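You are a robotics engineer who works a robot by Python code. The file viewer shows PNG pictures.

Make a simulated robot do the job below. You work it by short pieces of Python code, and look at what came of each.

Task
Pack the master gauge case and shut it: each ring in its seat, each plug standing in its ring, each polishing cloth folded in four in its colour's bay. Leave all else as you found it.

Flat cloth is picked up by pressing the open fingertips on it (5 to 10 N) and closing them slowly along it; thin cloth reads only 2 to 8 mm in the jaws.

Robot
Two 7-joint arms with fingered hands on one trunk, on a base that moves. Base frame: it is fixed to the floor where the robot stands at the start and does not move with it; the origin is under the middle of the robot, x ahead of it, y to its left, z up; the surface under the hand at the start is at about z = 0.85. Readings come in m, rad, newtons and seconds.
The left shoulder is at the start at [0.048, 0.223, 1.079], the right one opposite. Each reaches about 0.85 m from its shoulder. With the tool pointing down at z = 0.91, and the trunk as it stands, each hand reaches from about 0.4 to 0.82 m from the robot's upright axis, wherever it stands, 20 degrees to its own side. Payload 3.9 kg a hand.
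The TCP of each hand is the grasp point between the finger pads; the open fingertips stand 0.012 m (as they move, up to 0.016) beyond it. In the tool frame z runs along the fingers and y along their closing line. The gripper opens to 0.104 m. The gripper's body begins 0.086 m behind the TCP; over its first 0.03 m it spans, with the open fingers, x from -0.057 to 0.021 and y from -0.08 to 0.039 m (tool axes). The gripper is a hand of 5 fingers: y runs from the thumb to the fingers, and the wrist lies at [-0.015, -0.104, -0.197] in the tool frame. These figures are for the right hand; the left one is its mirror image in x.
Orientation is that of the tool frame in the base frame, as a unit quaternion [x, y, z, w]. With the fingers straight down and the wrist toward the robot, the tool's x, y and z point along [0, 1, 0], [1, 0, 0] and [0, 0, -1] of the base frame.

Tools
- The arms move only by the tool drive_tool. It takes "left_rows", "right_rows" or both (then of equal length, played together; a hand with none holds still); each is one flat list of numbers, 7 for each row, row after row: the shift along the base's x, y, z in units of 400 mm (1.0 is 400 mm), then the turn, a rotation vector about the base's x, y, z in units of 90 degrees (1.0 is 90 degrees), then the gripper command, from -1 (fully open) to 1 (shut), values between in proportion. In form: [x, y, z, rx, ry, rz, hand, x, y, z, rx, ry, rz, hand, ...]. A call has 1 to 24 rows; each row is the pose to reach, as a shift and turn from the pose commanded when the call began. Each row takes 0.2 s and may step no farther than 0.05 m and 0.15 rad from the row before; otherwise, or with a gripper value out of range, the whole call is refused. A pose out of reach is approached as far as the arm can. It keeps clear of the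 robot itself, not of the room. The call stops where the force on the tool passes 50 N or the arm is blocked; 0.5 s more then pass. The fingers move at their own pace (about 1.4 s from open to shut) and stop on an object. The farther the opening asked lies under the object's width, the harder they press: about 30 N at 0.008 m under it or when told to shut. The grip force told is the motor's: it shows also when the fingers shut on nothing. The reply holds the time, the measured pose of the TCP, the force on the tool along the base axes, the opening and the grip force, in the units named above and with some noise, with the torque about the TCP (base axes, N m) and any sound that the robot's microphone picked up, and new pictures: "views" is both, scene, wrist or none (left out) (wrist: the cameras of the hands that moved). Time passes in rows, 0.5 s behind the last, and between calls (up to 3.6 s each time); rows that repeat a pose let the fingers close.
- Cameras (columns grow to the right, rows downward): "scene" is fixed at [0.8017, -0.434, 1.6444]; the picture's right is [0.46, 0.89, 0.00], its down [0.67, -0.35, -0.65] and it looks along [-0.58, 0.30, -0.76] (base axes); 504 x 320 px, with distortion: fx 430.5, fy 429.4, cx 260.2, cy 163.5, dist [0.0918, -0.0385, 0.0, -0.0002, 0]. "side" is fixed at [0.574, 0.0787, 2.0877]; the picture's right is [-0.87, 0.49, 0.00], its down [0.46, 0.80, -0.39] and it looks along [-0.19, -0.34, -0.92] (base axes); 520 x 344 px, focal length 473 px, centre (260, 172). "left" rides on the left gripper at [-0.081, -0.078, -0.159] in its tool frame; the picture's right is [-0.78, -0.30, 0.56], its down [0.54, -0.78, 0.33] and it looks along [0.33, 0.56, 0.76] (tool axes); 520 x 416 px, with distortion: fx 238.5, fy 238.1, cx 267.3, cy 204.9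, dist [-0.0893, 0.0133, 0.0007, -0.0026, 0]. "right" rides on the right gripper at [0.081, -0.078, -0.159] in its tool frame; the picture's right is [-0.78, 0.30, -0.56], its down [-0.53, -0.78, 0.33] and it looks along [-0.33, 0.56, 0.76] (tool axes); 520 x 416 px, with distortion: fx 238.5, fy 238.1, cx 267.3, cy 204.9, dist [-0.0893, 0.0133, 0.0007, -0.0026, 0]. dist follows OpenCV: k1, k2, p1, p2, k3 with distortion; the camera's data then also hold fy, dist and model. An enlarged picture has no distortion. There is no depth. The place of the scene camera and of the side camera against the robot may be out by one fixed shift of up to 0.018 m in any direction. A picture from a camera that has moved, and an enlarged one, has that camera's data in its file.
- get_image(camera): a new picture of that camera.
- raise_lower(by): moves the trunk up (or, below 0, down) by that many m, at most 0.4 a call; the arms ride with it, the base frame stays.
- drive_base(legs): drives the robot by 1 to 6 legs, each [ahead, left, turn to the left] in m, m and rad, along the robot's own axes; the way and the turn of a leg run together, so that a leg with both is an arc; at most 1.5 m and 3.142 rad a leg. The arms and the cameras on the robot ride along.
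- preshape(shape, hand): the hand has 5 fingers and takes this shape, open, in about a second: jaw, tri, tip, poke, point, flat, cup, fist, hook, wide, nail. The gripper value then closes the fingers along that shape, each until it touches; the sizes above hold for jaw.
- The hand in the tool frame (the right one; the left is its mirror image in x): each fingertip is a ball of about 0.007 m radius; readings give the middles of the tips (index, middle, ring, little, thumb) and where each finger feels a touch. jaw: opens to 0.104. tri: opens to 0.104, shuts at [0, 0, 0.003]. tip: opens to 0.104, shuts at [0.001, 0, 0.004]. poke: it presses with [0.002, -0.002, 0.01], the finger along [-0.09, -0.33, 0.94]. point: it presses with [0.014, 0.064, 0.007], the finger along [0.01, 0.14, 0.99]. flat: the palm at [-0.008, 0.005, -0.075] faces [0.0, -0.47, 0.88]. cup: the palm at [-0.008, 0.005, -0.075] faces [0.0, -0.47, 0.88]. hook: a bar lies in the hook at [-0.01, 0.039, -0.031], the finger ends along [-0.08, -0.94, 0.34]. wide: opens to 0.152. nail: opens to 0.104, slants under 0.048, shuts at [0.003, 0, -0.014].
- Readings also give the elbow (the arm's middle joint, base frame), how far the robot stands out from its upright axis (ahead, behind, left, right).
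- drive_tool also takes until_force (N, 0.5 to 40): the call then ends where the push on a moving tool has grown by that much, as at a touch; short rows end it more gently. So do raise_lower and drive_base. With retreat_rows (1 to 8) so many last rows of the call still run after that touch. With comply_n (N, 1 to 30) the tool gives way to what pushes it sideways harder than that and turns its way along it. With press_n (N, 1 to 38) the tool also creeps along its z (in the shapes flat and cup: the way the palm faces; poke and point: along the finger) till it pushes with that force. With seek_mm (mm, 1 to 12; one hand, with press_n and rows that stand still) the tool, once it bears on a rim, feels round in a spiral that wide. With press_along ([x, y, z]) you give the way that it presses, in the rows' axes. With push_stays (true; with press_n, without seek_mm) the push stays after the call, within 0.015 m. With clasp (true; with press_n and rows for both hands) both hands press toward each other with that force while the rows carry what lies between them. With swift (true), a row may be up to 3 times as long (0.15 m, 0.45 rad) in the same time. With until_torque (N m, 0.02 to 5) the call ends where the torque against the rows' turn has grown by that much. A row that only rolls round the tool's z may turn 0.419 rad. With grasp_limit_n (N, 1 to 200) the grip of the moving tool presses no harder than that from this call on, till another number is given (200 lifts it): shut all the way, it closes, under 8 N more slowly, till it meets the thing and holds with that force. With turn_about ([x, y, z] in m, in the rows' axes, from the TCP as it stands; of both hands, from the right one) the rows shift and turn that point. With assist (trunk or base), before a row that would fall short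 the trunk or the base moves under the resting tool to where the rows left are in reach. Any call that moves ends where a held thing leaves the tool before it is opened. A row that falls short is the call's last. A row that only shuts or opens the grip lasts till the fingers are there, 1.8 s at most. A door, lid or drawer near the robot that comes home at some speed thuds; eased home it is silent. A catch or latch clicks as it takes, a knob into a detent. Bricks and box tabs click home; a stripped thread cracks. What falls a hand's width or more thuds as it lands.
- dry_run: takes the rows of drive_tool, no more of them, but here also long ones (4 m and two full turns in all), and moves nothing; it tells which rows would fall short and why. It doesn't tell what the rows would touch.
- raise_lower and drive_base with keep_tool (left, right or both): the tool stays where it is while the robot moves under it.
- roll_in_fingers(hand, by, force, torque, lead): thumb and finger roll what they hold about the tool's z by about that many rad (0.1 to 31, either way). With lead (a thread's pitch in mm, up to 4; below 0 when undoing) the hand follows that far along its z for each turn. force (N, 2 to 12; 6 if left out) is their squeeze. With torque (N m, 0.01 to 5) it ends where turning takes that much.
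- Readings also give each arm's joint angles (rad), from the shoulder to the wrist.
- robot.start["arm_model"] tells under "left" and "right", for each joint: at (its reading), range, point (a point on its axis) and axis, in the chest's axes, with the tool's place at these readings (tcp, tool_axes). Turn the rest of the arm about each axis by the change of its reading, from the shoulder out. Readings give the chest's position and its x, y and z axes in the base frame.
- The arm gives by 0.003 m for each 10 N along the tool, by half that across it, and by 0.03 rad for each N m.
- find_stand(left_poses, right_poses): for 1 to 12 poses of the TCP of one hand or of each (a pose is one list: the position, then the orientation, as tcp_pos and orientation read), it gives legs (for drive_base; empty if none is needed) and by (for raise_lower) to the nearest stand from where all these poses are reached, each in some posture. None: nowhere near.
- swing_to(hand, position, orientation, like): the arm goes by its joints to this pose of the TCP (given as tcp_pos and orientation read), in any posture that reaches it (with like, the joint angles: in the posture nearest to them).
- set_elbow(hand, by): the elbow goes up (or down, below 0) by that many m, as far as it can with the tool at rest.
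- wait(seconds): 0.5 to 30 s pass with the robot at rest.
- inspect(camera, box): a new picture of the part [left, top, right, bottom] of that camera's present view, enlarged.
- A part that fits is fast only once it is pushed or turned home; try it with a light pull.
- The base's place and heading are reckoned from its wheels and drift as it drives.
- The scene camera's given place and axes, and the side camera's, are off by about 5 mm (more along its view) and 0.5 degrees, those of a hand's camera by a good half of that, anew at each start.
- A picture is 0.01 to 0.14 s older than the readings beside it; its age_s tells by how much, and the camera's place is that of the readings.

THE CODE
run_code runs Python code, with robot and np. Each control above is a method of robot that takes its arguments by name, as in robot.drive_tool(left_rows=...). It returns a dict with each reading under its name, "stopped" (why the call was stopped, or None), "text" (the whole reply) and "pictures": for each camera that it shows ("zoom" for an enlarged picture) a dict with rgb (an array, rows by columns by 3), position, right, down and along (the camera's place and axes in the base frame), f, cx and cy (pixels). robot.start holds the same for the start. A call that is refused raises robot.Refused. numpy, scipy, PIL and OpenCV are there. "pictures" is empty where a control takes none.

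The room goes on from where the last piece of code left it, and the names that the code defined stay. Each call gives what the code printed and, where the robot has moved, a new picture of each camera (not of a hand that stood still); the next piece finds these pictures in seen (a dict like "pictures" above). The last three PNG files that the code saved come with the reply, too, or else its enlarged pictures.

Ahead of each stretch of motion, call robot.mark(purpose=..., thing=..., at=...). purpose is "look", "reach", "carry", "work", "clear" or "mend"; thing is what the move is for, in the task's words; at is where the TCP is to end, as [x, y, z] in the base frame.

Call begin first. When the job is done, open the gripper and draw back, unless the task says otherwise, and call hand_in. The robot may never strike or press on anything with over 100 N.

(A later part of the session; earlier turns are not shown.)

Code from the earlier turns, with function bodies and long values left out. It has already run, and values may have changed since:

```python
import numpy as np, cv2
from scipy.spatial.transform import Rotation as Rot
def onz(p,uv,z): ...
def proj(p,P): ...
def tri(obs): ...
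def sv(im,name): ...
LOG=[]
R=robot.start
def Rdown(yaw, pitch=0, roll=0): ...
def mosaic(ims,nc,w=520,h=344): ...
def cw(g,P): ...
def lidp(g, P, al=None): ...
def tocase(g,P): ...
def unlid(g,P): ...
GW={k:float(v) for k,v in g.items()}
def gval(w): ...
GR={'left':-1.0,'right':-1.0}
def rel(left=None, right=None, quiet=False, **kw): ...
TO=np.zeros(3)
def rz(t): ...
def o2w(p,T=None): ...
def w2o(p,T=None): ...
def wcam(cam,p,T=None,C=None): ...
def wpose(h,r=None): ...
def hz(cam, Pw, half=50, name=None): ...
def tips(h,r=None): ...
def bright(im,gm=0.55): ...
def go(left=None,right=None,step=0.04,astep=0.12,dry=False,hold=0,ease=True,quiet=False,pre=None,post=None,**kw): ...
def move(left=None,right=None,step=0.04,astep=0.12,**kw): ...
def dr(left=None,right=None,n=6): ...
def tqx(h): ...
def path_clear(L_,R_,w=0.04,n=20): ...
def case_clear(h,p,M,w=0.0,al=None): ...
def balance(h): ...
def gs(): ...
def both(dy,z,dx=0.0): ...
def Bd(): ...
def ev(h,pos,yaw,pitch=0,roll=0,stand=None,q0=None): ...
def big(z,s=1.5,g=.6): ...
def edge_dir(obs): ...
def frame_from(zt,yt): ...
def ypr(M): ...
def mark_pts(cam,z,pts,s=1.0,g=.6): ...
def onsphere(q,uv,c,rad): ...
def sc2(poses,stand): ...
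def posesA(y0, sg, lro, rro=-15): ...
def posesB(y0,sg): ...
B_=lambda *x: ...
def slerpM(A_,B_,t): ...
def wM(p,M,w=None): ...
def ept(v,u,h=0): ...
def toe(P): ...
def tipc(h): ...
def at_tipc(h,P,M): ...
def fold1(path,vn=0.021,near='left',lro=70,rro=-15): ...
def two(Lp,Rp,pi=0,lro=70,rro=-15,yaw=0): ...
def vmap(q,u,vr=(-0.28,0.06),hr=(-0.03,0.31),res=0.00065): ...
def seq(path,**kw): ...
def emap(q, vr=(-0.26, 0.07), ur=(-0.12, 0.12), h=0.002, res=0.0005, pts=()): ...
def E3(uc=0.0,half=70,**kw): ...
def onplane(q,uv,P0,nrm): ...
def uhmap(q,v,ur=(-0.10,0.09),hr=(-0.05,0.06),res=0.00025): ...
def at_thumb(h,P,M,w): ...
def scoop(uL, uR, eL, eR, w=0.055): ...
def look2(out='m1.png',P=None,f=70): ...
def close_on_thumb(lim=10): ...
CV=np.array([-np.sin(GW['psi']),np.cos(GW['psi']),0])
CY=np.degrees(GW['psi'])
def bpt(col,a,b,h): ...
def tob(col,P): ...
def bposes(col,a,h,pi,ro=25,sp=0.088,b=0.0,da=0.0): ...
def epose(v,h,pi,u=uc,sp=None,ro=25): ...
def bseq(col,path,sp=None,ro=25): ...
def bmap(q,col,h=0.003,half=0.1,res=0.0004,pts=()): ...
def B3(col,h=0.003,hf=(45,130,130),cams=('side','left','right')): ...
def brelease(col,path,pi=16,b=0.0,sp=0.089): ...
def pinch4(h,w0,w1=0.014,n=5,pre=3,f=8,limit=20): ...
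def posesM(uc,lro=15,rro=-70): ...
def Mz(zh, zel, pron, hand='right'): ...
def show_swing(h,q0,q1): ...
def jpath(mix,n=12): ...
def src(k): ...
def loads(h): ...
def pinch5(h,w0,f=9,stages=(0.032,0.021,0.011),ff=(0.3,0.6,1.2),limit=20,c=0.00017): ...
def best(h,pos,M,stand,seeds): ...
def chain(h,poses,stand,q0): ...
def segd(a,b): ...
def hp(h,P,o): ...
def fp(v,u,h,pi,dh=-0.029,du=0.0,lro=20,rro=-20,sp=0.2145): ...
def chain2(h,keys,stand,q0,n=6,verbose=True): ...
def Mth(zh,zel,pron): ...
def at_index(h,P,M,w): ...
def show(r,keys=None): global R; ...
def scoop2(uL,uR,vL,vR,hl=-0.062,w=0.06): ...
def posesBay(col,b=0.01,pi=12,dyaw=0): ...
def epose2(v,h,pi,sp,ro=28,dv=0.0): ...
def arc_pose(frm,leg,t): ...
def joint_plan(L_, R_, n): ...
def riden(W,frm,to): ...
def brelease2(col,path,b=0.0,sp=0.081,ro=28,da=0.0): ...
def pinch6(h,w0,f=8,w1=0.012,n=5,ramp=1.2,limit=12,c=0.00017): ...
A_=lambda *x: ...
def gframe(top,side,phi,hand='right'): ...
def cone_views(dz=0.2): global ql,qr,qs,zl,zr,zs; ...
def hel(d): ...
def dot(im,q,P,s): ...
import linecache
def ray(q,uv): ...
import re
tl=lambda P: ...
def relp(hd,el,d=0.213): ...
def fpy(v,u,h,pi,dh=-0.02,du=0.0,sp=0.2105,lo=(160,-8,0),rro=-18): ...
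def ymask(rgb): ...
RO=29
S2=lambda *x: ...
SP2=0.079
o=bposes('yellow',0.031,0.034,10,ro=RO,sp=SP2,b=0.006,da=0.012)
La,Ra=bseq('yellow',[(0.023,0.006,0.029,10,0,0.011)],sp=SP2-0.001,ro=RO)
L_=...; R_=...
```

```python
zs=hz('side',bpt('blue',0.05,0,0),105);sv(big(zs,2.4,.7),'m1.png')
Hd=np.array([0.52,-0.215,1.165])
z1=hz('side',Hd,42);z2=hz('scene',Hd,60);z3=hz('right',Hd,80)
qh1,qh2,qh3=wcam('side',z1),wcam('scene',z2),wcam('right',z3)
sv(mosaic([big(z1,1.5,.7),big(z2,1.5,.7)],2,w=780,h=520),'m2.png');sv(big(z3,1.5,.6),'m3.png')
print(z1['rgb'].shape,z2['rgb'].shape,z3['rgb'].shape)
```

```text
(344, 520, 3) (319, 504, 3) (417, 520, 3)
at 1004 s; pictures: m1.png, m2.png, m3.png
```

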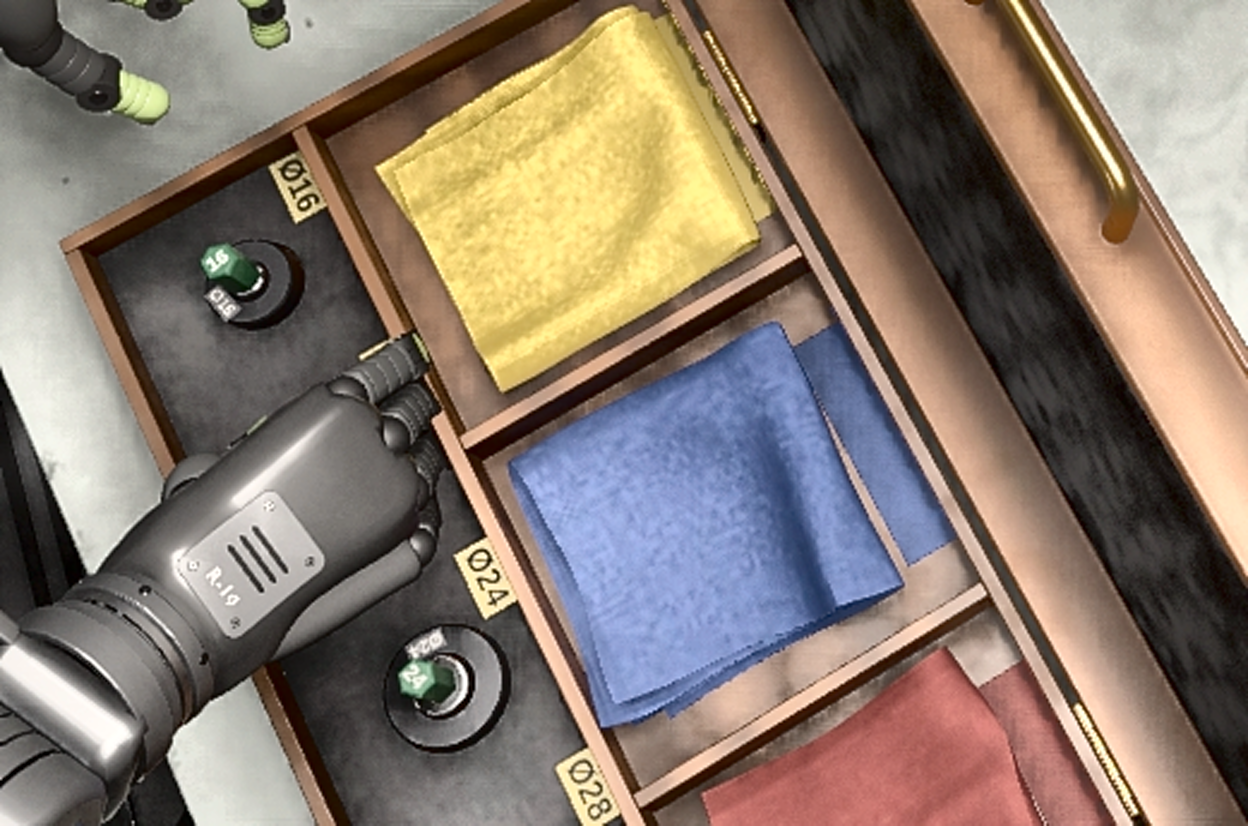

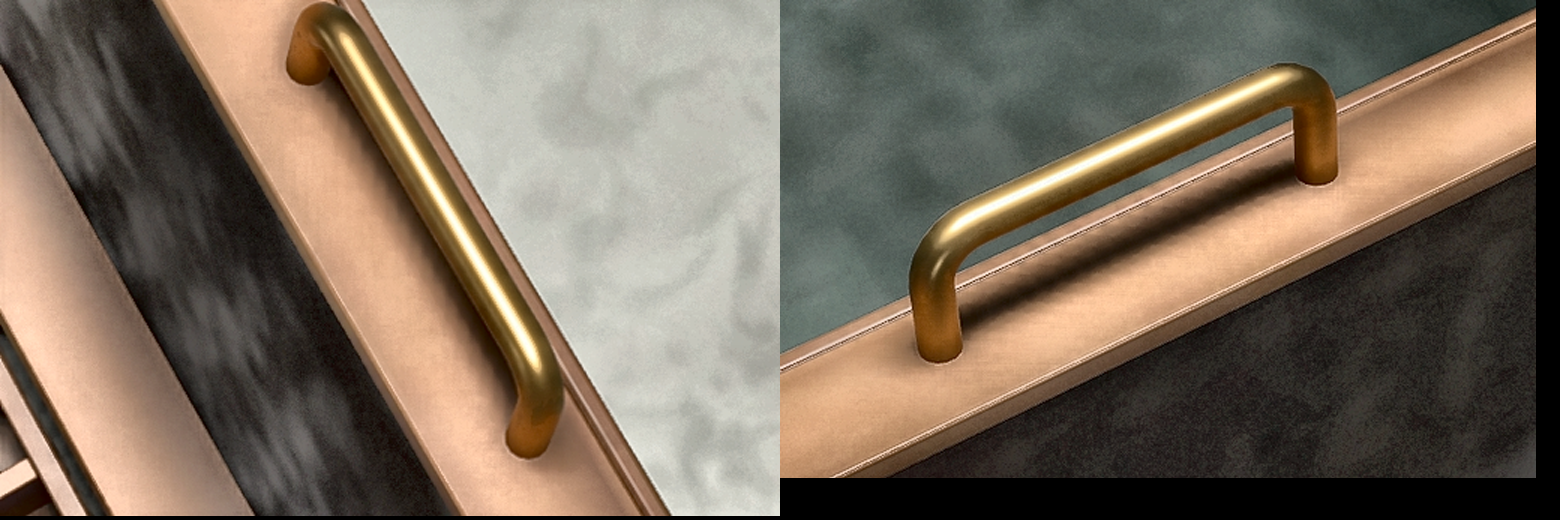

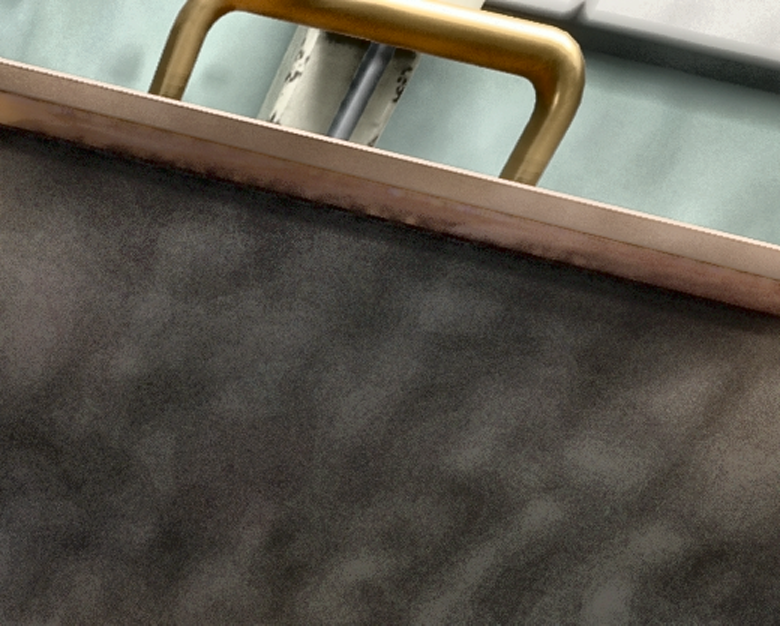

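```python
lf=lambda P:unlid(GW,tocase(GW,P))[0]
for nm,a,b in(('foot L',(308,68),(159,350)),('foot R',(528,440),(536,172))):
    P,e=tri([(qh1,B_(*a)),(qh2,B_(*b))]);print(nm,P.round(4),lf(P).round(4),e)
# bar axis from its centre lines in three views
def lplane(q,a,b): n=np.cross(ray(q,B_(*a))[0],ray(q,B_(*b))[0]);n/=np.linalg.norm(n);return n,n@np.array(q['position'])
PLN=[lplane(qh1,(362,55),(522,322)),lplane(qh2,(205,212),(470,92)),lplane(qh3,(330,3),(510,45))]
for y_ in(-0.24,-0.19):
    A=np.array([[p[0][0],p[0][2]] for p in PLN]);b=np.array([p[1]-p[0][1]*y_ for p in PLN]);s=np.linalg.lstsq(A,b,rcond=None)[0];P=np.array([s[0],y_,s[1]]);print(P.round(4),lf(P).round(4),(A@s-b).round(4))
BAR=lf(P);BAR[1]=-0.012
def barw(al): return cw(GW,lidp(GW,BAR,al))[0]
qR=np.array(R['right_joint angles']);print(qR,Bd())
for p0,p1 in((10,70),(20,70),(30,65),(20,55)):
    K=[wpose('right')]
    for t in np.linspace(0,1,5):
        al=GW['al']*(1-t);M=Rdown(180+CY,p0+(p1-p0)*t,0);K.append((barw(al)+M[:,2]*0.004,M))
    print(p0,p1);o=chain2('right',K,Bd(),qR,n=3)
```

```text
foot L [ 0.5158 -0.2687  1.1542] [ 0.0631 -0.0497  0.0568] [0.0001, 0.0001]
foot R [ 0.5132 -0.1687  1.1548] [0.0637 0.0504 0.0566] [0.0002, 0.0002]
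[ 0.5058 -0.24    1.1844] [ 0.0946 -0.0207  0.0579] [ 0.0002 -0.0003  0.0001]
[ 0.5045 -0.19    1.1843] [0.0946 0.0293 0.058 ] [ 0.0002 -0.0002  0.0001]
[ 0.503  0.845 -0.449  1.866  1.098 -0.97   0.525] (np.float64(1.2700336552513012), np.float64(-0.5520192504591259), np.float64(173.53138278026958))
10 70
   [-0.442  0.68   0.331] [ 1.65  0.11 -0.72  0.13  0.86 -0.87 -0.19] err 0.023 lim 0.09 self 0.12 ext 0.63 | worst err 0.023 lim 0.09 [ 0.96 -0.27  1.31]
   [-0.3    0.68   0.346] [ 1.76  0.19 -0.62  0.03  0.99 -1.16 -0.44] err 0.111 lim 0.00 self 0.13 ext 0.63 | worst err 0.111 lim 0.00 [ 0.98 -0.25  1.34]
   [-0.166  0.68   0.296] [ 1.55  0.47 -0.29  0.03  1.4  -1.46 -1.1 ] err 0.229 lim 0.00 self 0.16 ext 0.63 | worst err 0.229 lim 0.00 [ 1.01 -0.15  1.28]
   [-0.068  0.68   0.193] [ 0.68  0.43  0.4   0.03  2.28 -1.87 -2.38] err 0.238 lim 0.00 self 0.14 ext 0.63 | worst err 0.248 lim 0.00 [ 1.1  -0.17  1.05]
   [-0.025  0.68   0.057] [ 0.38  0.25  0.5   0.03  2.51 -1.97 -2.76] err 0.137 lim 0.00 self 0.11 ext 0.63 | worst err 0.208 lim 0.00 [ 1.16 -0.23  0.98]
20 70
   [-0.442  0.68   0.331] [ 1.57  0.16 -0.68  0.26  0.86 -0.79 -0.18] err 0.000 lim 0.23 self 0.13 ext 0.63 | worst err 0.000 lim 0.23 [ 0.97 -0.26  1.28]
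   [-0.3    0.68   0.346] [ 1.02  0.67 -0.56  1.62  0.62 -1.04  0.41] err 0.000 lim 0.89 self 0.17 ext 0.46 | worst err 0.000 lim 0.82 [ 1.08 -0.11  1.14]
   [-0.166  0.68   0.297] [ 0.33  0.9  -0.22  2.2   0.33 -0.83  0.69] err 0.000 lim 0.32 self 0.18 ext 0.32 | worst err 0.000 lim 0.32 [ 1.23 -0.07  1.08]
   [-0.068  0.68   0.193] [-0.41  0.55  0.13  2.26 -0.06 -0.2   0.62] err 0.000 lim 0.25 self 0.15 ext 0.31 | worst err 0.000 lim 0.22 [ 1.4  -0.17  1.  ]
   [-0.025  0.68   0.057] [-0.47  0.23  0.15  1.74 -0.13  0.61  0.42] err 0.000 lim 0.63 self 0.11 ext 0.44 | worst err 0.000 lim 0.39 [ 1.42 -0.27  0.97]
30 65
   [-0.443  0.68   0.331] [ 1.37  0.31 -0.69  0.7   0.75 -0.72  0.04] err 0.000 lim 0.66 self 0.14 ext 0.61 | worst err 0.000 lim 0.66 [ 0.98 -0.21  1.22]
   [-0.3    0.68   0.346] [ 0.94  0.69 -0.53  1.67  0.53 -0.93  0.46] err 0.000 lim 0.84 self 0.17 ext 0.45 | worst err 0.000 lim 0.84 [ 1.09 -0.11  1.13]
   [-0.166  0.68   0.297] [ 0.29  0.88 -0.19  2.2   0.28 -0.78  0.7 ] err 0.000 lim 0.31 self 0.18 ext 0.32 | worst err 0.000 lim 0.31 [ 1.23 -0.07  1.07]
   [-0.068  0.68   0.193] [-0.41  0.58  0.13  2.27 -0.06 -0.24  0.64] err 0.000 lim 0.24 self 0.15 ext 0.30 | worst err 0.000 lim 0.22 [ 1.39 -0.16  1.01]
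   [-0.025  0.68   0.056] [-0.5   0.26  0.14  1.82 -0.15  0.48  0.46] err 0.000 lim 0.65 self 0.11 ext 0.42 | worst err 0.000 lim 0.36 [ 1.43 -0.26  0.98]
20 55
   [-0.442  0.68   0.331] [ 1.57  0.16 -0.68  0.26  0.86 -0.79 -0.18] err 0.000 lim 0.23 self 0.13 ext 0.63 | worst err 0.000 lim 0.23 [ 0.97 -0.26  1.28]
   [-0.3    0.68   0.346] [ 1.07  0.67 -0.59  1.58  0.66 -1.1   0.4 ] err 0.000 lim 0.90 self 0.17 ext 0.47 | worst err 0.000 lim 0.81 [ 1.07 -0.11  1.15]
   [-0.166  0.68   0.296] [ 0.49  0.98 -0.33  2.18  0.48 -0.95  0.7 ] err 0.000 lim 0.34 self 0.19 ext 0.33 | worst err 0.000 lim 0.34 [ 1.21 -0.05  1.11]
   [-0.067  0.68   0.192] [-0.37  0.78  0.09  2.34  0.02 -0.5   0.74] err 0.000 lim 0.17 self 0.17 ext 0.28 | worst err 0.000 lim 0.17 [ 1.38 -0.11  1.04]
   [-0.025  0.68   0.056] [-0.54  0.36  0.12  1.96 -0.19  0.2   0.55] err 0.000 lim 0.56 self 0.12 ext 0.39 | worst err 0.000 lim 0.27 [ 1.44 -0.23  0.99]
at 1004 s; pictures: none, as the robot has not moved
```

```python
names=sorted([k for k in linecache.cache if k.startswith('code')],key=lambda s:(len(s),s))
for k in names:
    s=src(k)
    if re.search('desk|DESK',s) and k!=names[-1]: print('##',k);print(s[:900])
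# places of the right elbow so far (odometry frame; approximate in the world)
E=np.array([np.r_[o2w(l['right_elbow']),l['time']] for l in LOG if 'right_elbow' in l]);k=(E[:,0]>1.25)&(E[:,1]>-0.4);print(E[k][np.argsort(E[k][:,2])][:12].round(2))
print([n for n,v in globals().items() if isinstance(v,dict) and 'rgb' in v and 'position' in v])
```

```text
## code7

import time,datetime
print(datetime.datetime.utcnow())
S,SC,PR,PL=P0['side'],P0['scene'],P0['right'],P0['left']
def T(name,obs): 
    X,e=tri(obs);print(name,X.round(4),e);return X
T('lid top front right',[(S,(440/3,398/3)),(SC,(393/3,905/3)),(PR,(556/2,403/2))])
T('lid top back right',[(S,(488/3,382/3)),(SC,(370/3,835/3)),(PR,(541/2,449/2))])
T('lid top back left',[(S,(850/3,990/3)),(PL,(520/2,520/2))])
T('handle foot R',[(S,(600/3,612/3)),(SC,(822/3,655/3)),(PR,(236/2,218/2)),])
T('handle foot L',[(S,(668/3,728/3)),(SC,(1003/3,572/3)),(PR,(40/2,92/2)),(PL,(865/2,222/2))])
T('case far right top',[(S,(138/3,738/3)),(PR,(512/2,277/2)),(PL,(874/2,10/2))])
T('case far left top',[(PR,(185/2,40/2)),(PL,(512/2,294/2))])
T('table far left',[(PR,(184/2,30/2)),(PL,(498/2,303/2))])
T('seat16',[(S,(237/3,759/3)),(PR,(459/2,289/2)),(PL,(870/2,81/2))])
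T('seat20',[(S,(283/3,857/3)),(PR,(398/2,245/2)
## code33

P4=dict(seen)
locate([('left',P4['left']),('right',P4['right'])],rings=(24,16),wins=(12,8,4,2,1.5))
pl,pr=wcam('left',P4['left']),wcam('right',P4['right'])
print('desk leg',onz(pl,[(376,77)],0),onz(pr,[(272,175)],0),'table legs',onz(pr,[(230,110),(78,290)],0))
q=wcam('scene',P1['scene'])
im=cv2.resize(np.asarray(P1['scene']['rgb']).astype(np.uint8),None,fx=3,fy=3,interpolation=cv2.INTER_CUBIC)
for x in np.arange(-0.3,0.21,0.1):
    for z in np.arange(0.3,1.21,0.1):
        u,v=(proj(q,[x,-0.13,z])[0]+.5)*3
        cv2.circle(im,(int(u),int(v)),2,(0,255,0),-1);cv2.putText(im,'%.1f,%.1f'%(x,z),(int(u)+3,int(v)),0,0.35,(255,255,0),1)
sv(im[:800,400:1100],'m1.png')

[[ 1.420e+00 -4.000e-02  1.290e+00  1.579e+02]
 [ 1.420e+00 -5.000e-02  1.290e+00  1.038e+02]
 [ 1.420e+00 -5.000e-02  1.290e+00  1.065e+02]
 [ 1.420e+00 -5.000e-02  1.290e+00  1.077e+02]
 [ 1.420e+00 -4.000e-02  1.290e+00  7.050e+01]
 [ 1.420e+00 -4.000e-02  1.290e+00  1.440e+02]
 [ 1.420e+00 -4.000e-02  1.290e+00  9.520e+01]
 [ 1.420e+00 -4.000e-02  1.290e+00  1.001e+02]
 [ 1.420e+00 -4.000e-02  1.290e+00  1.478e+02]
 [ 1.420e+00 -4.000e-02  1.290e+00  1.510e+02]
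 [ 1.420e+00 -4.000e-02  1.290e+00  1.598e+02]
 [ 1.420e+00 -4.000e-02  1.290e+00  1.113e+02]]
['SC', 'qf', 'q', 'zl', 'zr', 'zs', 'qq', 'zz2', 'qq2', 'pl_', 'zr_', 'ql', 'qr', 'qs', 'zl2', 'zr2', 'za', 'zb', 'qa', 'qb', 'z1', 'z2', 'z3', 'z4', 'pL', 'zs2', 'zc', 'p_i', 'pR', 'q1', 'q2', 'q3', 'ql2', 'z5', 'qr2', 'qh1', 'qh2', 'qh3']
at 1004 s; pictures: none, as the robot has not moved
```

```python
D=[(n,c) for n,v in globals().items() if isinstance(v,dict) and not n.startswith('_') for c,p in v.items() if isinstance(p,dict) and 'rgb' in p and c in('left','right')]
print(D)
ims=[]
for n,c in D[:20]:
    im=np.ascontiguousarray(bright(globals()[n][c]['rgb'],.6));cv2.putText(im,n+' '+c,(5,25),0,.8,(255,255,0),2);ims.append(im)
sv(mosaic(ims,5,w=312,h=250),'m1.png')
```

```text
[('seen', 'right'), ('seen', 'left'), ('P3', 'right'), ('P3', 'left'), ('P4', 'right'), ('P4', 'left'), ('P5', 'right'), ('P5', 'left'), ('P6', 'right'), ('P6', 'left'), ('ZH', 'left'), ('ZH', 'right'), ('Q', 'left'), ('Q', 'right'), ('P7', 'right'), ('P7', 'left')]
at 1004 s; pictures: m1.png
```

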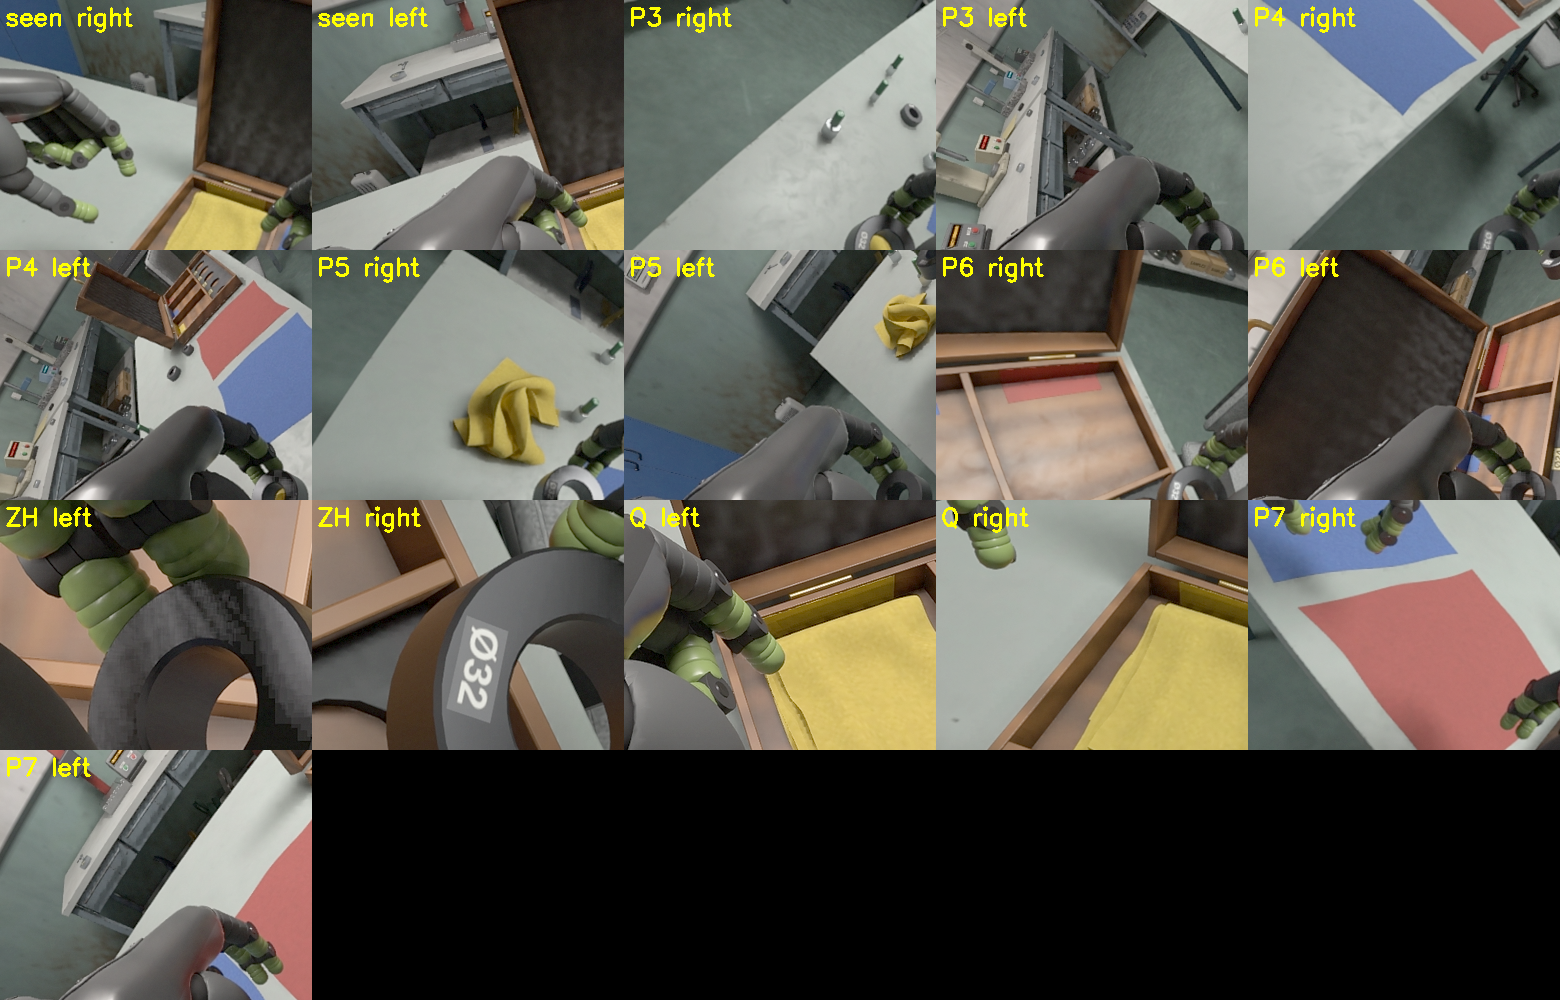

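```python
l=[x for x in LOG if abs(x['time']-877.5)<3][-1];print(l['time'],l['left_tcp_pos'])
cur=robot.get_image(camera='left')['pictures']['left']
M1=Rot.from_quat(R['left_orientation']).as_matrix();p1=np.array(R['left_tcp_pos']);M0=Rot.from_quat(l['left_orientation']).as_matrix();p0=np.array(l['left_tcp_pos'])
old=dict(cur);old['position']=(p0+M0@M1.T@(np.array(cur['position'])-p1)).tolist()
for k in('right','down','along'):old[k]=(M0@M1.T@np.array(cur[k])).tolist()
qo=wcam('left',old,np.array([-0.0742,-0.051,0.0487]))
F=onz(qo,B_(520,166),0.0);print('foot',F.round(3))
for z in(0.7,0.75,0.8,0.85,0.9):print(z,(proj(qo,[F[0],F[1],z])[0]*1.5).round(),onz(qo,B_(418,68),z).round(2))
for z in(0.75,0.85):
    print(z,[(n,onz(qo,B_(*uv),z)[:2].round(2).tolist()) for n,uv in(('magn',(392,38)),('redblk',(348,55)),('green',(330,38)),('yellow',(315,65)),('box',(395,10)),('edge1',(300,100)),('edge2',(440,10)))])
```

```text
877.5 [0.7519, -1.1155, 1.2166]
foot [ 1.412 -0.178  0.   ]
0.7 [420.  67.] [ 1.41 -0.17  0.7 ]
0.75 [409.  58.] [ 1.36 -0.25  0.75]
0.8 [398.  47.] [ 1.31 -0.34  0.8 ]
0.85 [387.  37.] [ 1.27 -0.42  0.85]
0.9 [375.  26.] [ 1.22 -0.5   0.9 ]
0.75 [('magn', [1.52, -0.01]), ('redblk', [1.52, 0.32]), ('green', [1.67, 0.62]), ('yellow', [1.54, 0.68]), ('box', [1.66, 0.06]), ('edge1', [1.35, 0.69]), ('edge2', [1.57, -0.24])]
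0.85 [('magn', [1.4, -0.21]), ('redblk', [1.4, 0.06]), ('green', [1.53, 0.31]), ('yellow', [1.41, 0.36]), ('box', [1.51, -0.16]), ('edge1', [1.26, 0.37]), ('edge2', [1.44, -0.41])]
at 1004 s; pictures: none, as the robot has not moved
```

```python
robot.mark(purpose='reach',thing='lid of the master gauge case',at=w2o(barw(GW['al'])).tolist())
BAR=np.array([0.0946,-0.016,0.0578]);AL=GW['al'];PA,PB=23,70
def lidpose(al,back=0.0,dy=0.0,w=None):
    t=1-al/AL;M=Rdown(180+CY,PA+(PB-PA)*t,0);return wM(barw(al)+M[:,2]*(0.007-back)+M[:,1]*dy,M,w)
M0=Rdown(180+CY,PA,0)
R_=[wM([0.70,-0.265,1.16],Rdown(180+CY,18,14),0.06),lidpose(AL,0.06,0.0,0.045),lidpose(AL,0.03,0.002,0.032)]
L_=[wM([0.85,-0.55,1.04],Rdown(172,22,-22),0.05),wM([0.92,-0.67,1.0],Rdown(155,42,-10),0.06)]
print(dr(L_,R_+[lidpose(AL,0,0.003,0.026)],n=14))
arc=[lidpose(a) for a in np.linspace(AL,0,9)]
print(dr(None,R_+arc+[lidpose(0,0.06)],n=24))
print(path_clear(L_,R_,0.06))
```

```text
left hand would fall short: row 11, 12 (row 11: joint 4 at its end (1 is at the shoulder); short by 0.01 m and 0.035 rad; another posture of the arm reaches the last pose; with assist the robot looks for a place from which the rows are in reach)
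every row is in reach
0.1166157219763943
at 1004 s; pictures: scene, side
```

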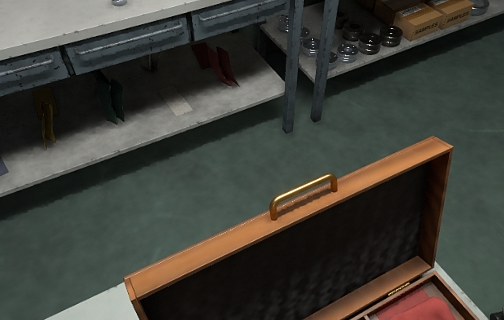

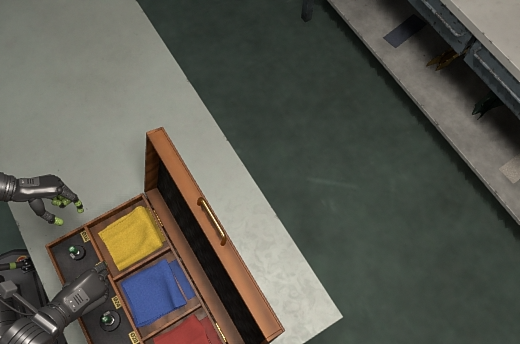

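```python
L_=[wM([0.81,-0.55,1.025],Rdown(175,16,-24),0.05),wM([0.83,-0.66,1.0],Rdown(160,26,-14),0.06)]
t_=dr(L_,R_,n=14);print(t_)
if 'every row' in t_:
    r=show(robot.preshape(shape='jaw',hand='right'));GR['right']=-1.0;gs()
    R_=[wM([0.70,-0.265,1.16],Rdown(180+CY,18,14),0.07),lidpose(AL,0.06,0.0,0.045),lidpose(AL,0.028,0.002,0.032)]
    robot.mark(purpose='reach',thing='lid of the master gauge case',at=lidpose(AL)[0].tolist())
    r=move(L_,R_,step=0.028,astep=0.09,quiet=True);gs();print(R['right_joint angles'],R['right_fingertips'])
    pr,Mr=wpose('right');print('bar in tool',(Mr.T@(barw(AL)-pr)).round(4))
    zr=hz('right',barw(AL),90);qr=wcam('right',zr);zs=hz('scene',barw(AL),70);qs=wcam('scene',zs)
    pts=[cw(GW,lidp(GW,[BAR[0],v_,BAR[2]]))[0] for v_ in(-0.035,-0.016,0,0.035)]+[cw(GW,lidp(GW,[GW['uf'],v_,BAR[2]]))[0] for v_ in(-0.05,0.05)]
    sv(mosaic([dot(big(zr,1.5,.6),qr,pts,1.5),dot(big(zs,1.5,.7),qs,list(tips('right')),1.5)],2,w=780,h=624),'m1.png')
```

```text
every row is in reach
left [ 0.7855 -0.4521  1.0113] w 0.038 g 0.1 tips d [-0.0003  0.0548  0.001 ] F [-0.2, -0.4, 0.3]
right [ 0.7908 -0.2991  1.0104] w 0.0939 g 0.0 tips d [0.0056 0.1177 0.0009] F [-0.2, -0.2, -0.7]
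left [ 0.8311 -0.6612  0.999 ] w 0.0609 g 0.1 tips d [-0.0002  0.0755  0.0027] F [0.3, 0.1, -0.1]
right [ 0.5116 -0.236   1.2042] w 0.0317 g 0.1 tips d [0.0055 0.0465 0.0012] F [0.1, 0.0, -0.4]
[1.475, 0.274, -0.684, 0.623, 0.754, -0.897, 0.021] [[0.0055, 0.0224, 0.0036], [-0.0097, 0.0236, 0.0039], [-0.0286, 0.0237, -0.0004], [-0.0432, 0.0255, -0.0122], [0.0, -0.0241, 0.0024]]
bar in tool [-0.0008 -0.0025  0.0204]
at 1010 s; pictures: scene, right, left, side, m1.png
```

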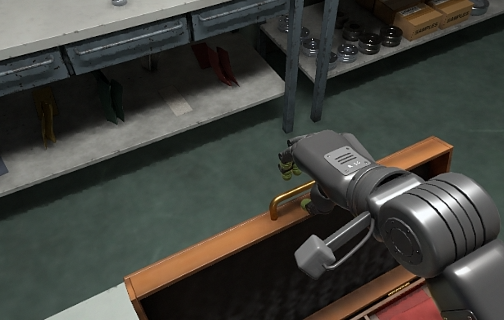

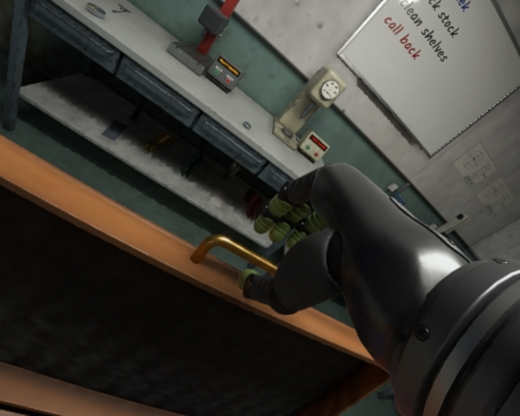

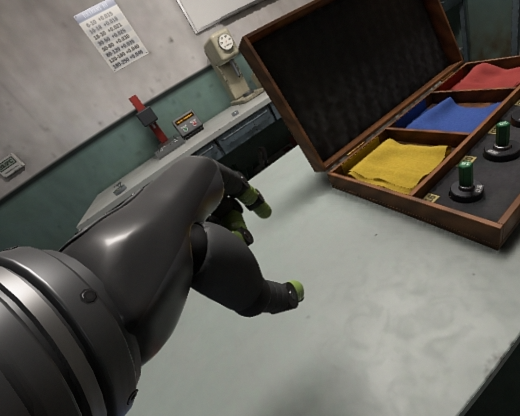

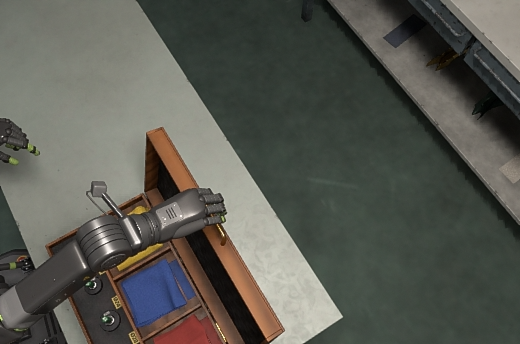

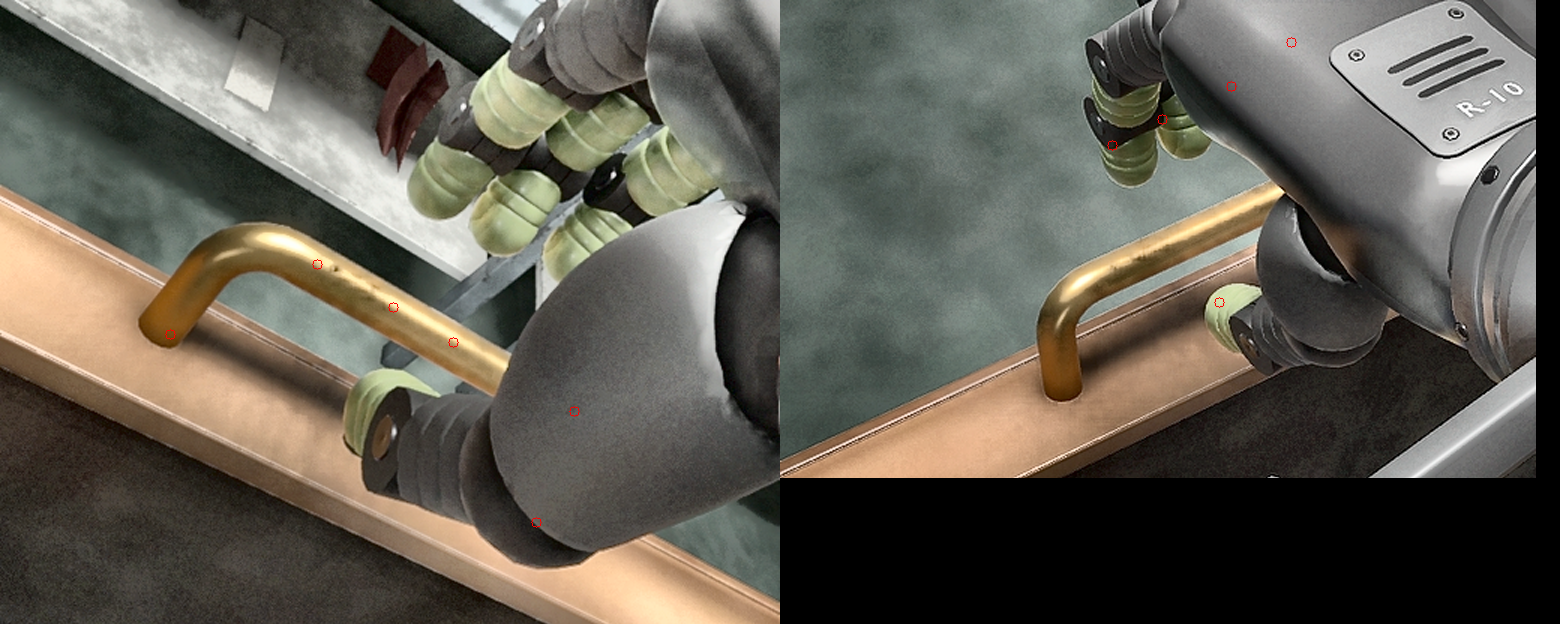

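```python
z1=robot.inspect(camera='left',box=[320,50,520,260])['pictures']['zoom'];sv(big(z1,2,.6),'m2.png')
r=move(right=[lidpose(AL,0.0,0.002,0.026)],step=0.008,quiet=True,until_force=8);gs()
r=rel(right=[(0,0,0,1.0)],grasp_limit_n=12,quiet=True);gs();print(R['text'])
zr=hz('right',barw(AL),80);zs=hz('scene',barw(AL),60)
sv(mosaic([big(zr,1.5,.6),big(zs,1.5,.7)],2,w=780,h=624),'m1.png')
```

```text
left [ 0.831  -0.6615  0.999 ] w 0.0609 g 0.2 tips d [-0.0002  0.0755  0.0027] F [0.3, 0.2, -0.6]
right [ 0.5009 -0.2353  1.1814] w 0.0269 g 0.1 tips d [0.0074 0.0395 0.001 ] F [-0.6, 0.2, 0.1]
left [ 0.8308 -0.6616  0.999 ] w 0.0609 g 0.0 tips d [-0.0002  0.0755  0.0027] F [-0.4, -0.8, -0.6]
right [ 0.5    -0.2344  1.18  ] w 0.0012 g 11.9 tips d [0.0046 0.0136 0.0007] F [-1.8, -0.8, -0.1]
time: 1013.2
left_tcp_pos: [0.8747, -0.6496, 0.999]
left_orientation: [-0.51, 0.823, 0.25, -0.024]
left_contact_force: [-0.4, -0.8, -0.6]
left_mean force: [0.07, -0.16, 0.15]
left_torque: [0.03, 0.01, -0.01]
left_gripper_width: 0.0609
left_grip_force: 0.0
left_shape: tip
left_fingertips: [[-0.0002, 0.0373, 0.0045], [0.0077, -0.0038, -0.0468], [0.0253, -0.0072, -0.0555], [0.038, -0.0079, -0.062], [0.0, -0.0382, 0.0018]]
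left_joint angles: [1.58, 1.119, -2.161, 2.3, -0.202, -0.733, 1.962]
left_elbow: [1.0713, -1.0385, 1.2564]
right_tcp_pos: [0.5673, -0.2053, 1.18]
right_orientation: [-0.684, 0.702, 0.145, -0.136]
right_contact_force: [-1.8, -0.8, -0.1]
right_mean force: [-0.54, -0.18, 0.01]
right_torque: [0.12, 0.05, 0.09]
right_gripper_width: 0.0012
right_grip_force: 11.9
right_shape: jaw
right_fingertips: [[0.0055, 0.0052, 0.0035], [-0.0106, 0.0049, 0.0026], [-0.0271, 0.0083, -0.0001], [-0.0436, 0.0067, -0.0119], [0.0009, -0.0084, 0.0028]]
right_touch: [[0.0062, 0.0036, -0.0031], [-0.0106, 0.0022, -0.0014], [-0.0276, 0.0028, -0.003], [-0.0429, 0.002, -0.0078], [0.0012, -0.0049, -0.0037]]
right_joint angles: [1.478, 0.229, -0.675, 0.494, 0.771, -0.812, -0.056]
right_elbow: [1.0357, -0.2294, 1.2522]
right joints allow a turn about the tool's z of: [0.698, -0.175]
trunk travel left (down, up): [-0.379, 0.013]
robot x, y, heading: [1.3192, -0.5637, 2.975]
stands out: [0.835, 0.309, 0.584, 0.354]
chest position: [1.3452, -0.571, 1.2667]
chest axes: [[-0.987, 0.1609, -0.0036], [-0.1609, -0.987, -0.0007], [-0.0037, -0.0001, 1.0]]
at 1013 s; pictures: scene, right, side, m2.png, m1.png
```

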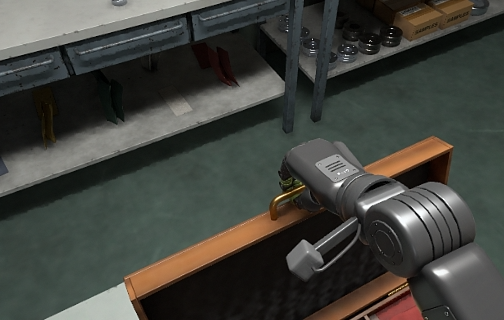

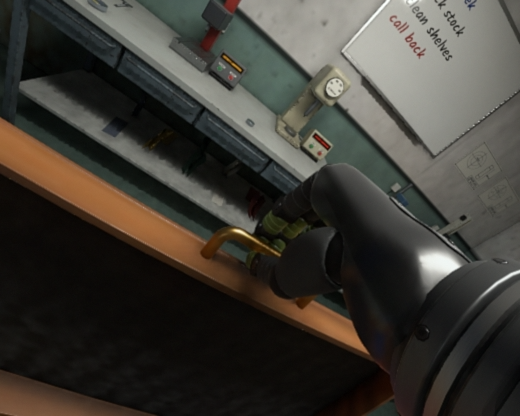

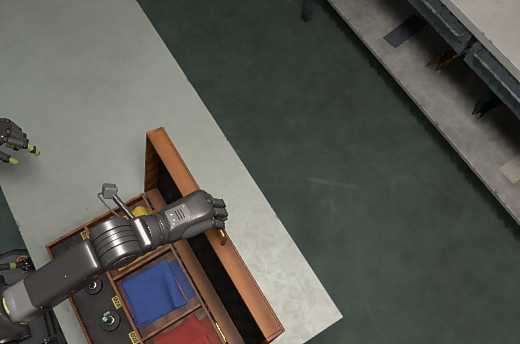

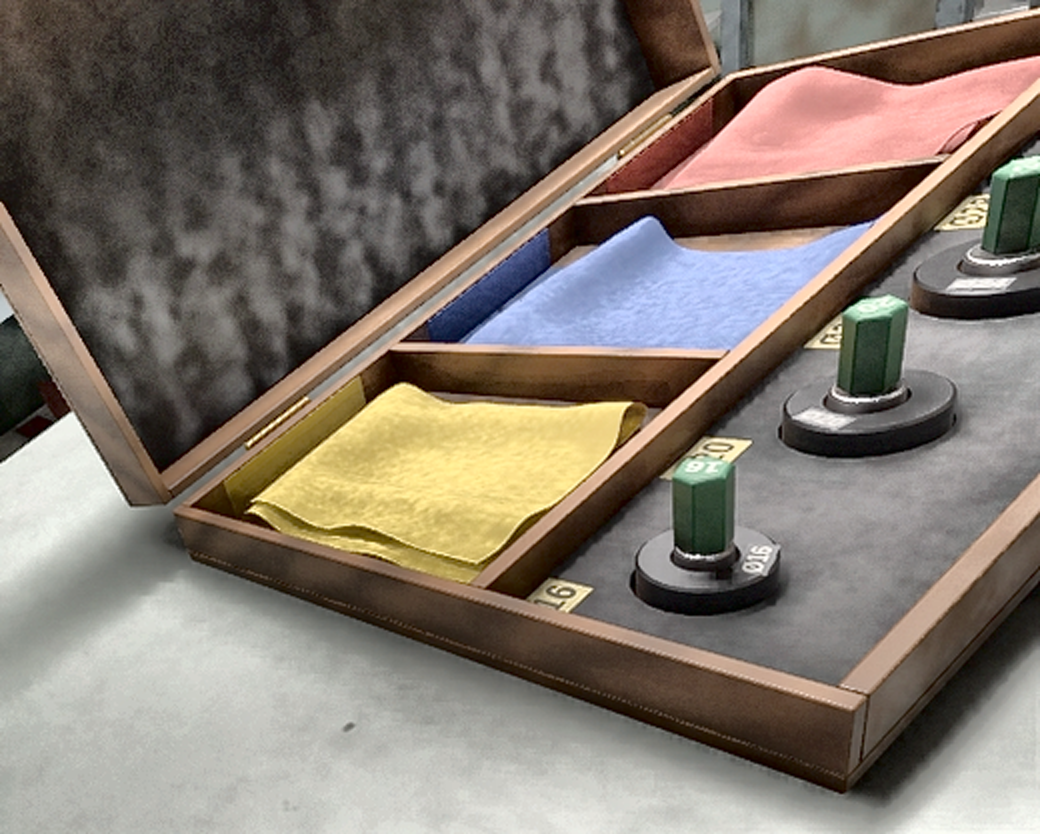

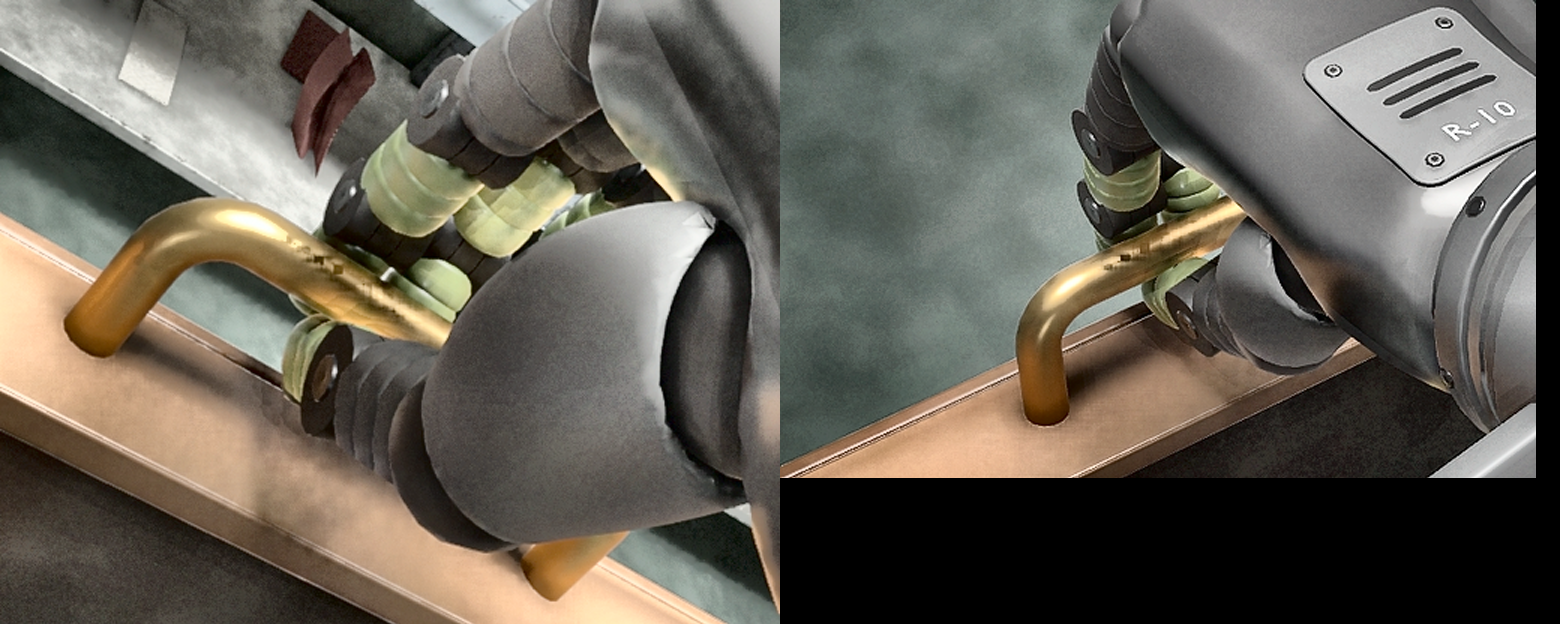

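```python
def lidforce(al):
    F=rz(TO[2])@np.array(R['right_contact_force']);b=barw(al);hg=cw(GW,[GW['hu'],BAR[1],GW['hz']])[0];e=(b-hg)/np.linalg.norm(b-hg);t=np.cross(CV,e)
    return 'radial %.1f tangential %.1f along hinge %.1f'%(F@e,F@t,F@CV)
robot.mark(purpose='work',thing='lid of the master gauge case',at=lidpose(0)[0].tolist())
A_1=np.radians(45)
r=move(right=[lidpose(a,dy=0.002) for a in np.linspace(AL,A_1,13)[1:]],step=0.018,astep=0.06,quiet=True,grasp_limit_n=18,pre={'right':1.0});gs();print(lidforce(A_1),R['right_joint angles'],o2w(R['right_elbow']).round(2),R.get('right_touch'))
zr=hz('right',barw(A_1),80);zs=hz('side',barw(A_1),50)
sv(mosaic([big(zr,1.5,.6),big(zs,1.5,.7)],2,w=780,h=624),'m1.png')
```

```text
left [ 0.8293 -0.6598  0.9996] w 0.0609 g 0.1 tips d [-0.0002  0.0755  0.0027] F [0.1, -0.5, 0.2]
right [ 0.8095 -0.2263  1.1185] w 0.0 g 18.2 tips d [ 0.0067  0.012  -0.0004] F [-9.1, 1.8, -11.1]
radial -14.4 tangential 0.4 along hinge 1.5 [0.07, 0.967, -0.15, 2.288, 0.049, -0.675, 0.93] [ 1.28 -0.06  1.08] [[0.007, 0.0015, -0.0036], [-0.0111, 0.0006, -0.0023], [-0.0264, 0.0014, -0.003], [-0.0444, 0.0021, -0.0068], [0.0009, -0.0063, -0.0044]]
at 1018 s; pictures: scene, right, side, m1.png
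```

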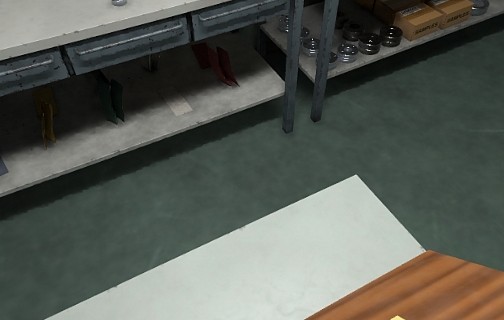

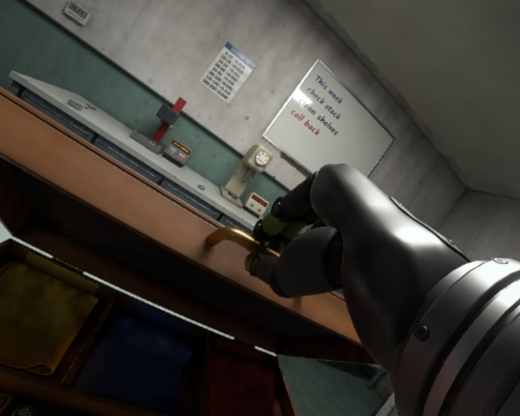

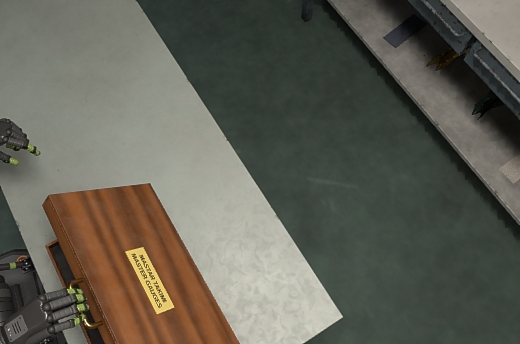

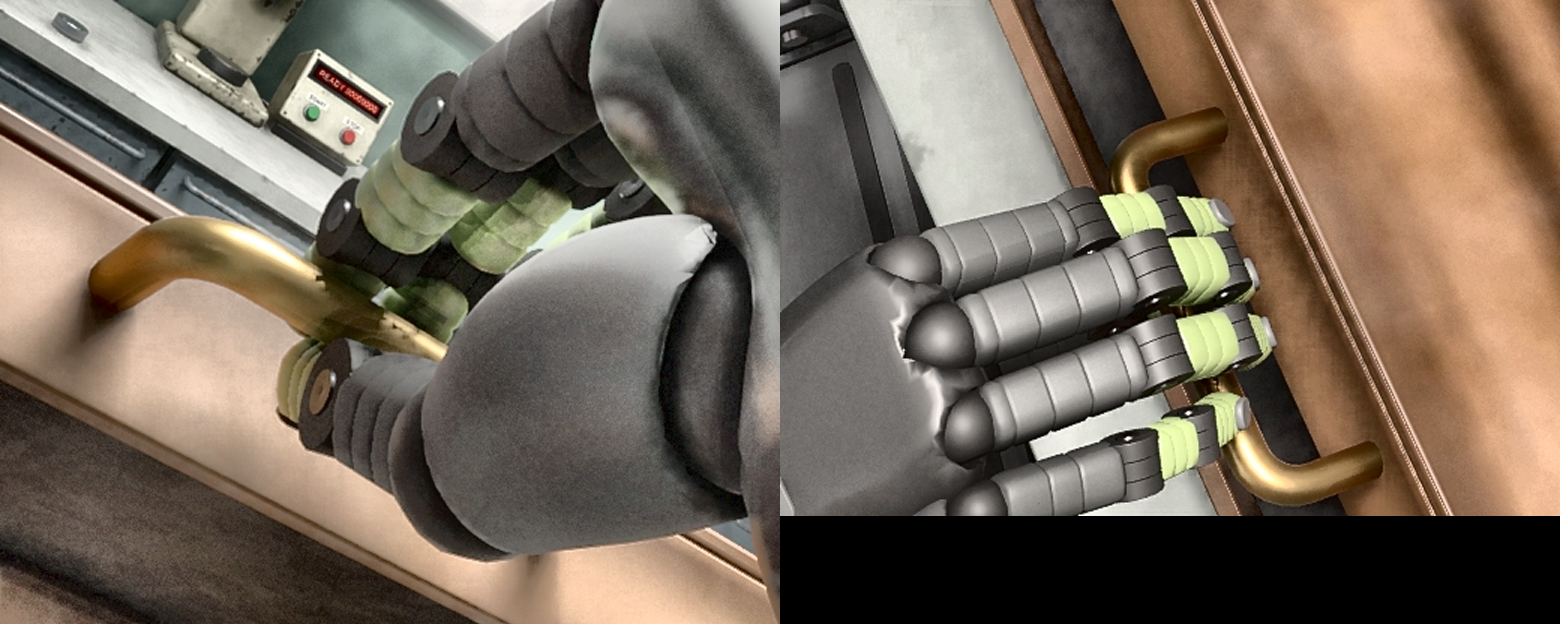

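```python
def lidpose2(al,dr_=-0.005,dy=0.002,back=0.0,w=None):
    p,M,g=lidpose(al,back,dy,w);b=barw(al);hg=cw(GW,[GW['hu'],BAR[1],GW['hz']])[0];e=(b-hg)/np.linalg.norm(b-hg)
    return (w2o(o2w(p)+e*dr_),M,g)
A_2=np.radians(6)
W_=[lidpose2(np.radians(43),-0.004)]+[lidpose2(a) for a in np.linspace(np.radians(38),A_2,7)]
robot.mark(purpose='work',thing='lid of the master gauge case',at=lidpose2(0)[0].tolist())
r=move(right=W_,step=0.015,astep=0.06,quiet=True,grasp_limit_n=14);gs();print(lidforce(A_2),R['right_joint angles'],o2w(R['right_elbow']).round(2),R.get('right_touch'))
z1=hz('left',cw(GW,[0.0,-0.2,0.04])[0],110);zr=hz('right',barw(A_2),120)
sv(mosaic([big(z1,1.5,.6),big(zr,1.5,.6)],2,w=780,h=624),'m1.png')
```

```text
left [ 0.8304 -0.6612  0.9986] w 0.0609 g 0.1 tips d [-0.0002  0.0755  0.0027] F [-0.3, 0.8, -0.3]
right [ 0.9083 -0.2243  0.945 ] w 0.0 g 14.2 tips d [0.0035 0.0126 0.0007] F [-9.8, 1.1, -3.6]
radial -10.3 tangential 1.8 along hinge 0.8 [-0.469, 0.143, 0.248, 1.92, -0.497, 0.461, 0.756] [ 1.42 -0.29  0.97] [[0.005, 0.0016, -0.0026], [-0.011, 0.0016, -0.0022], [-0.027, 0.0021, -0.0026], [-0.044, 0.0018, -0.0084], [0.0007, -0.0062, -0.0036]]
at 1022 s; pictures: scene, right, side, m1.png
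```

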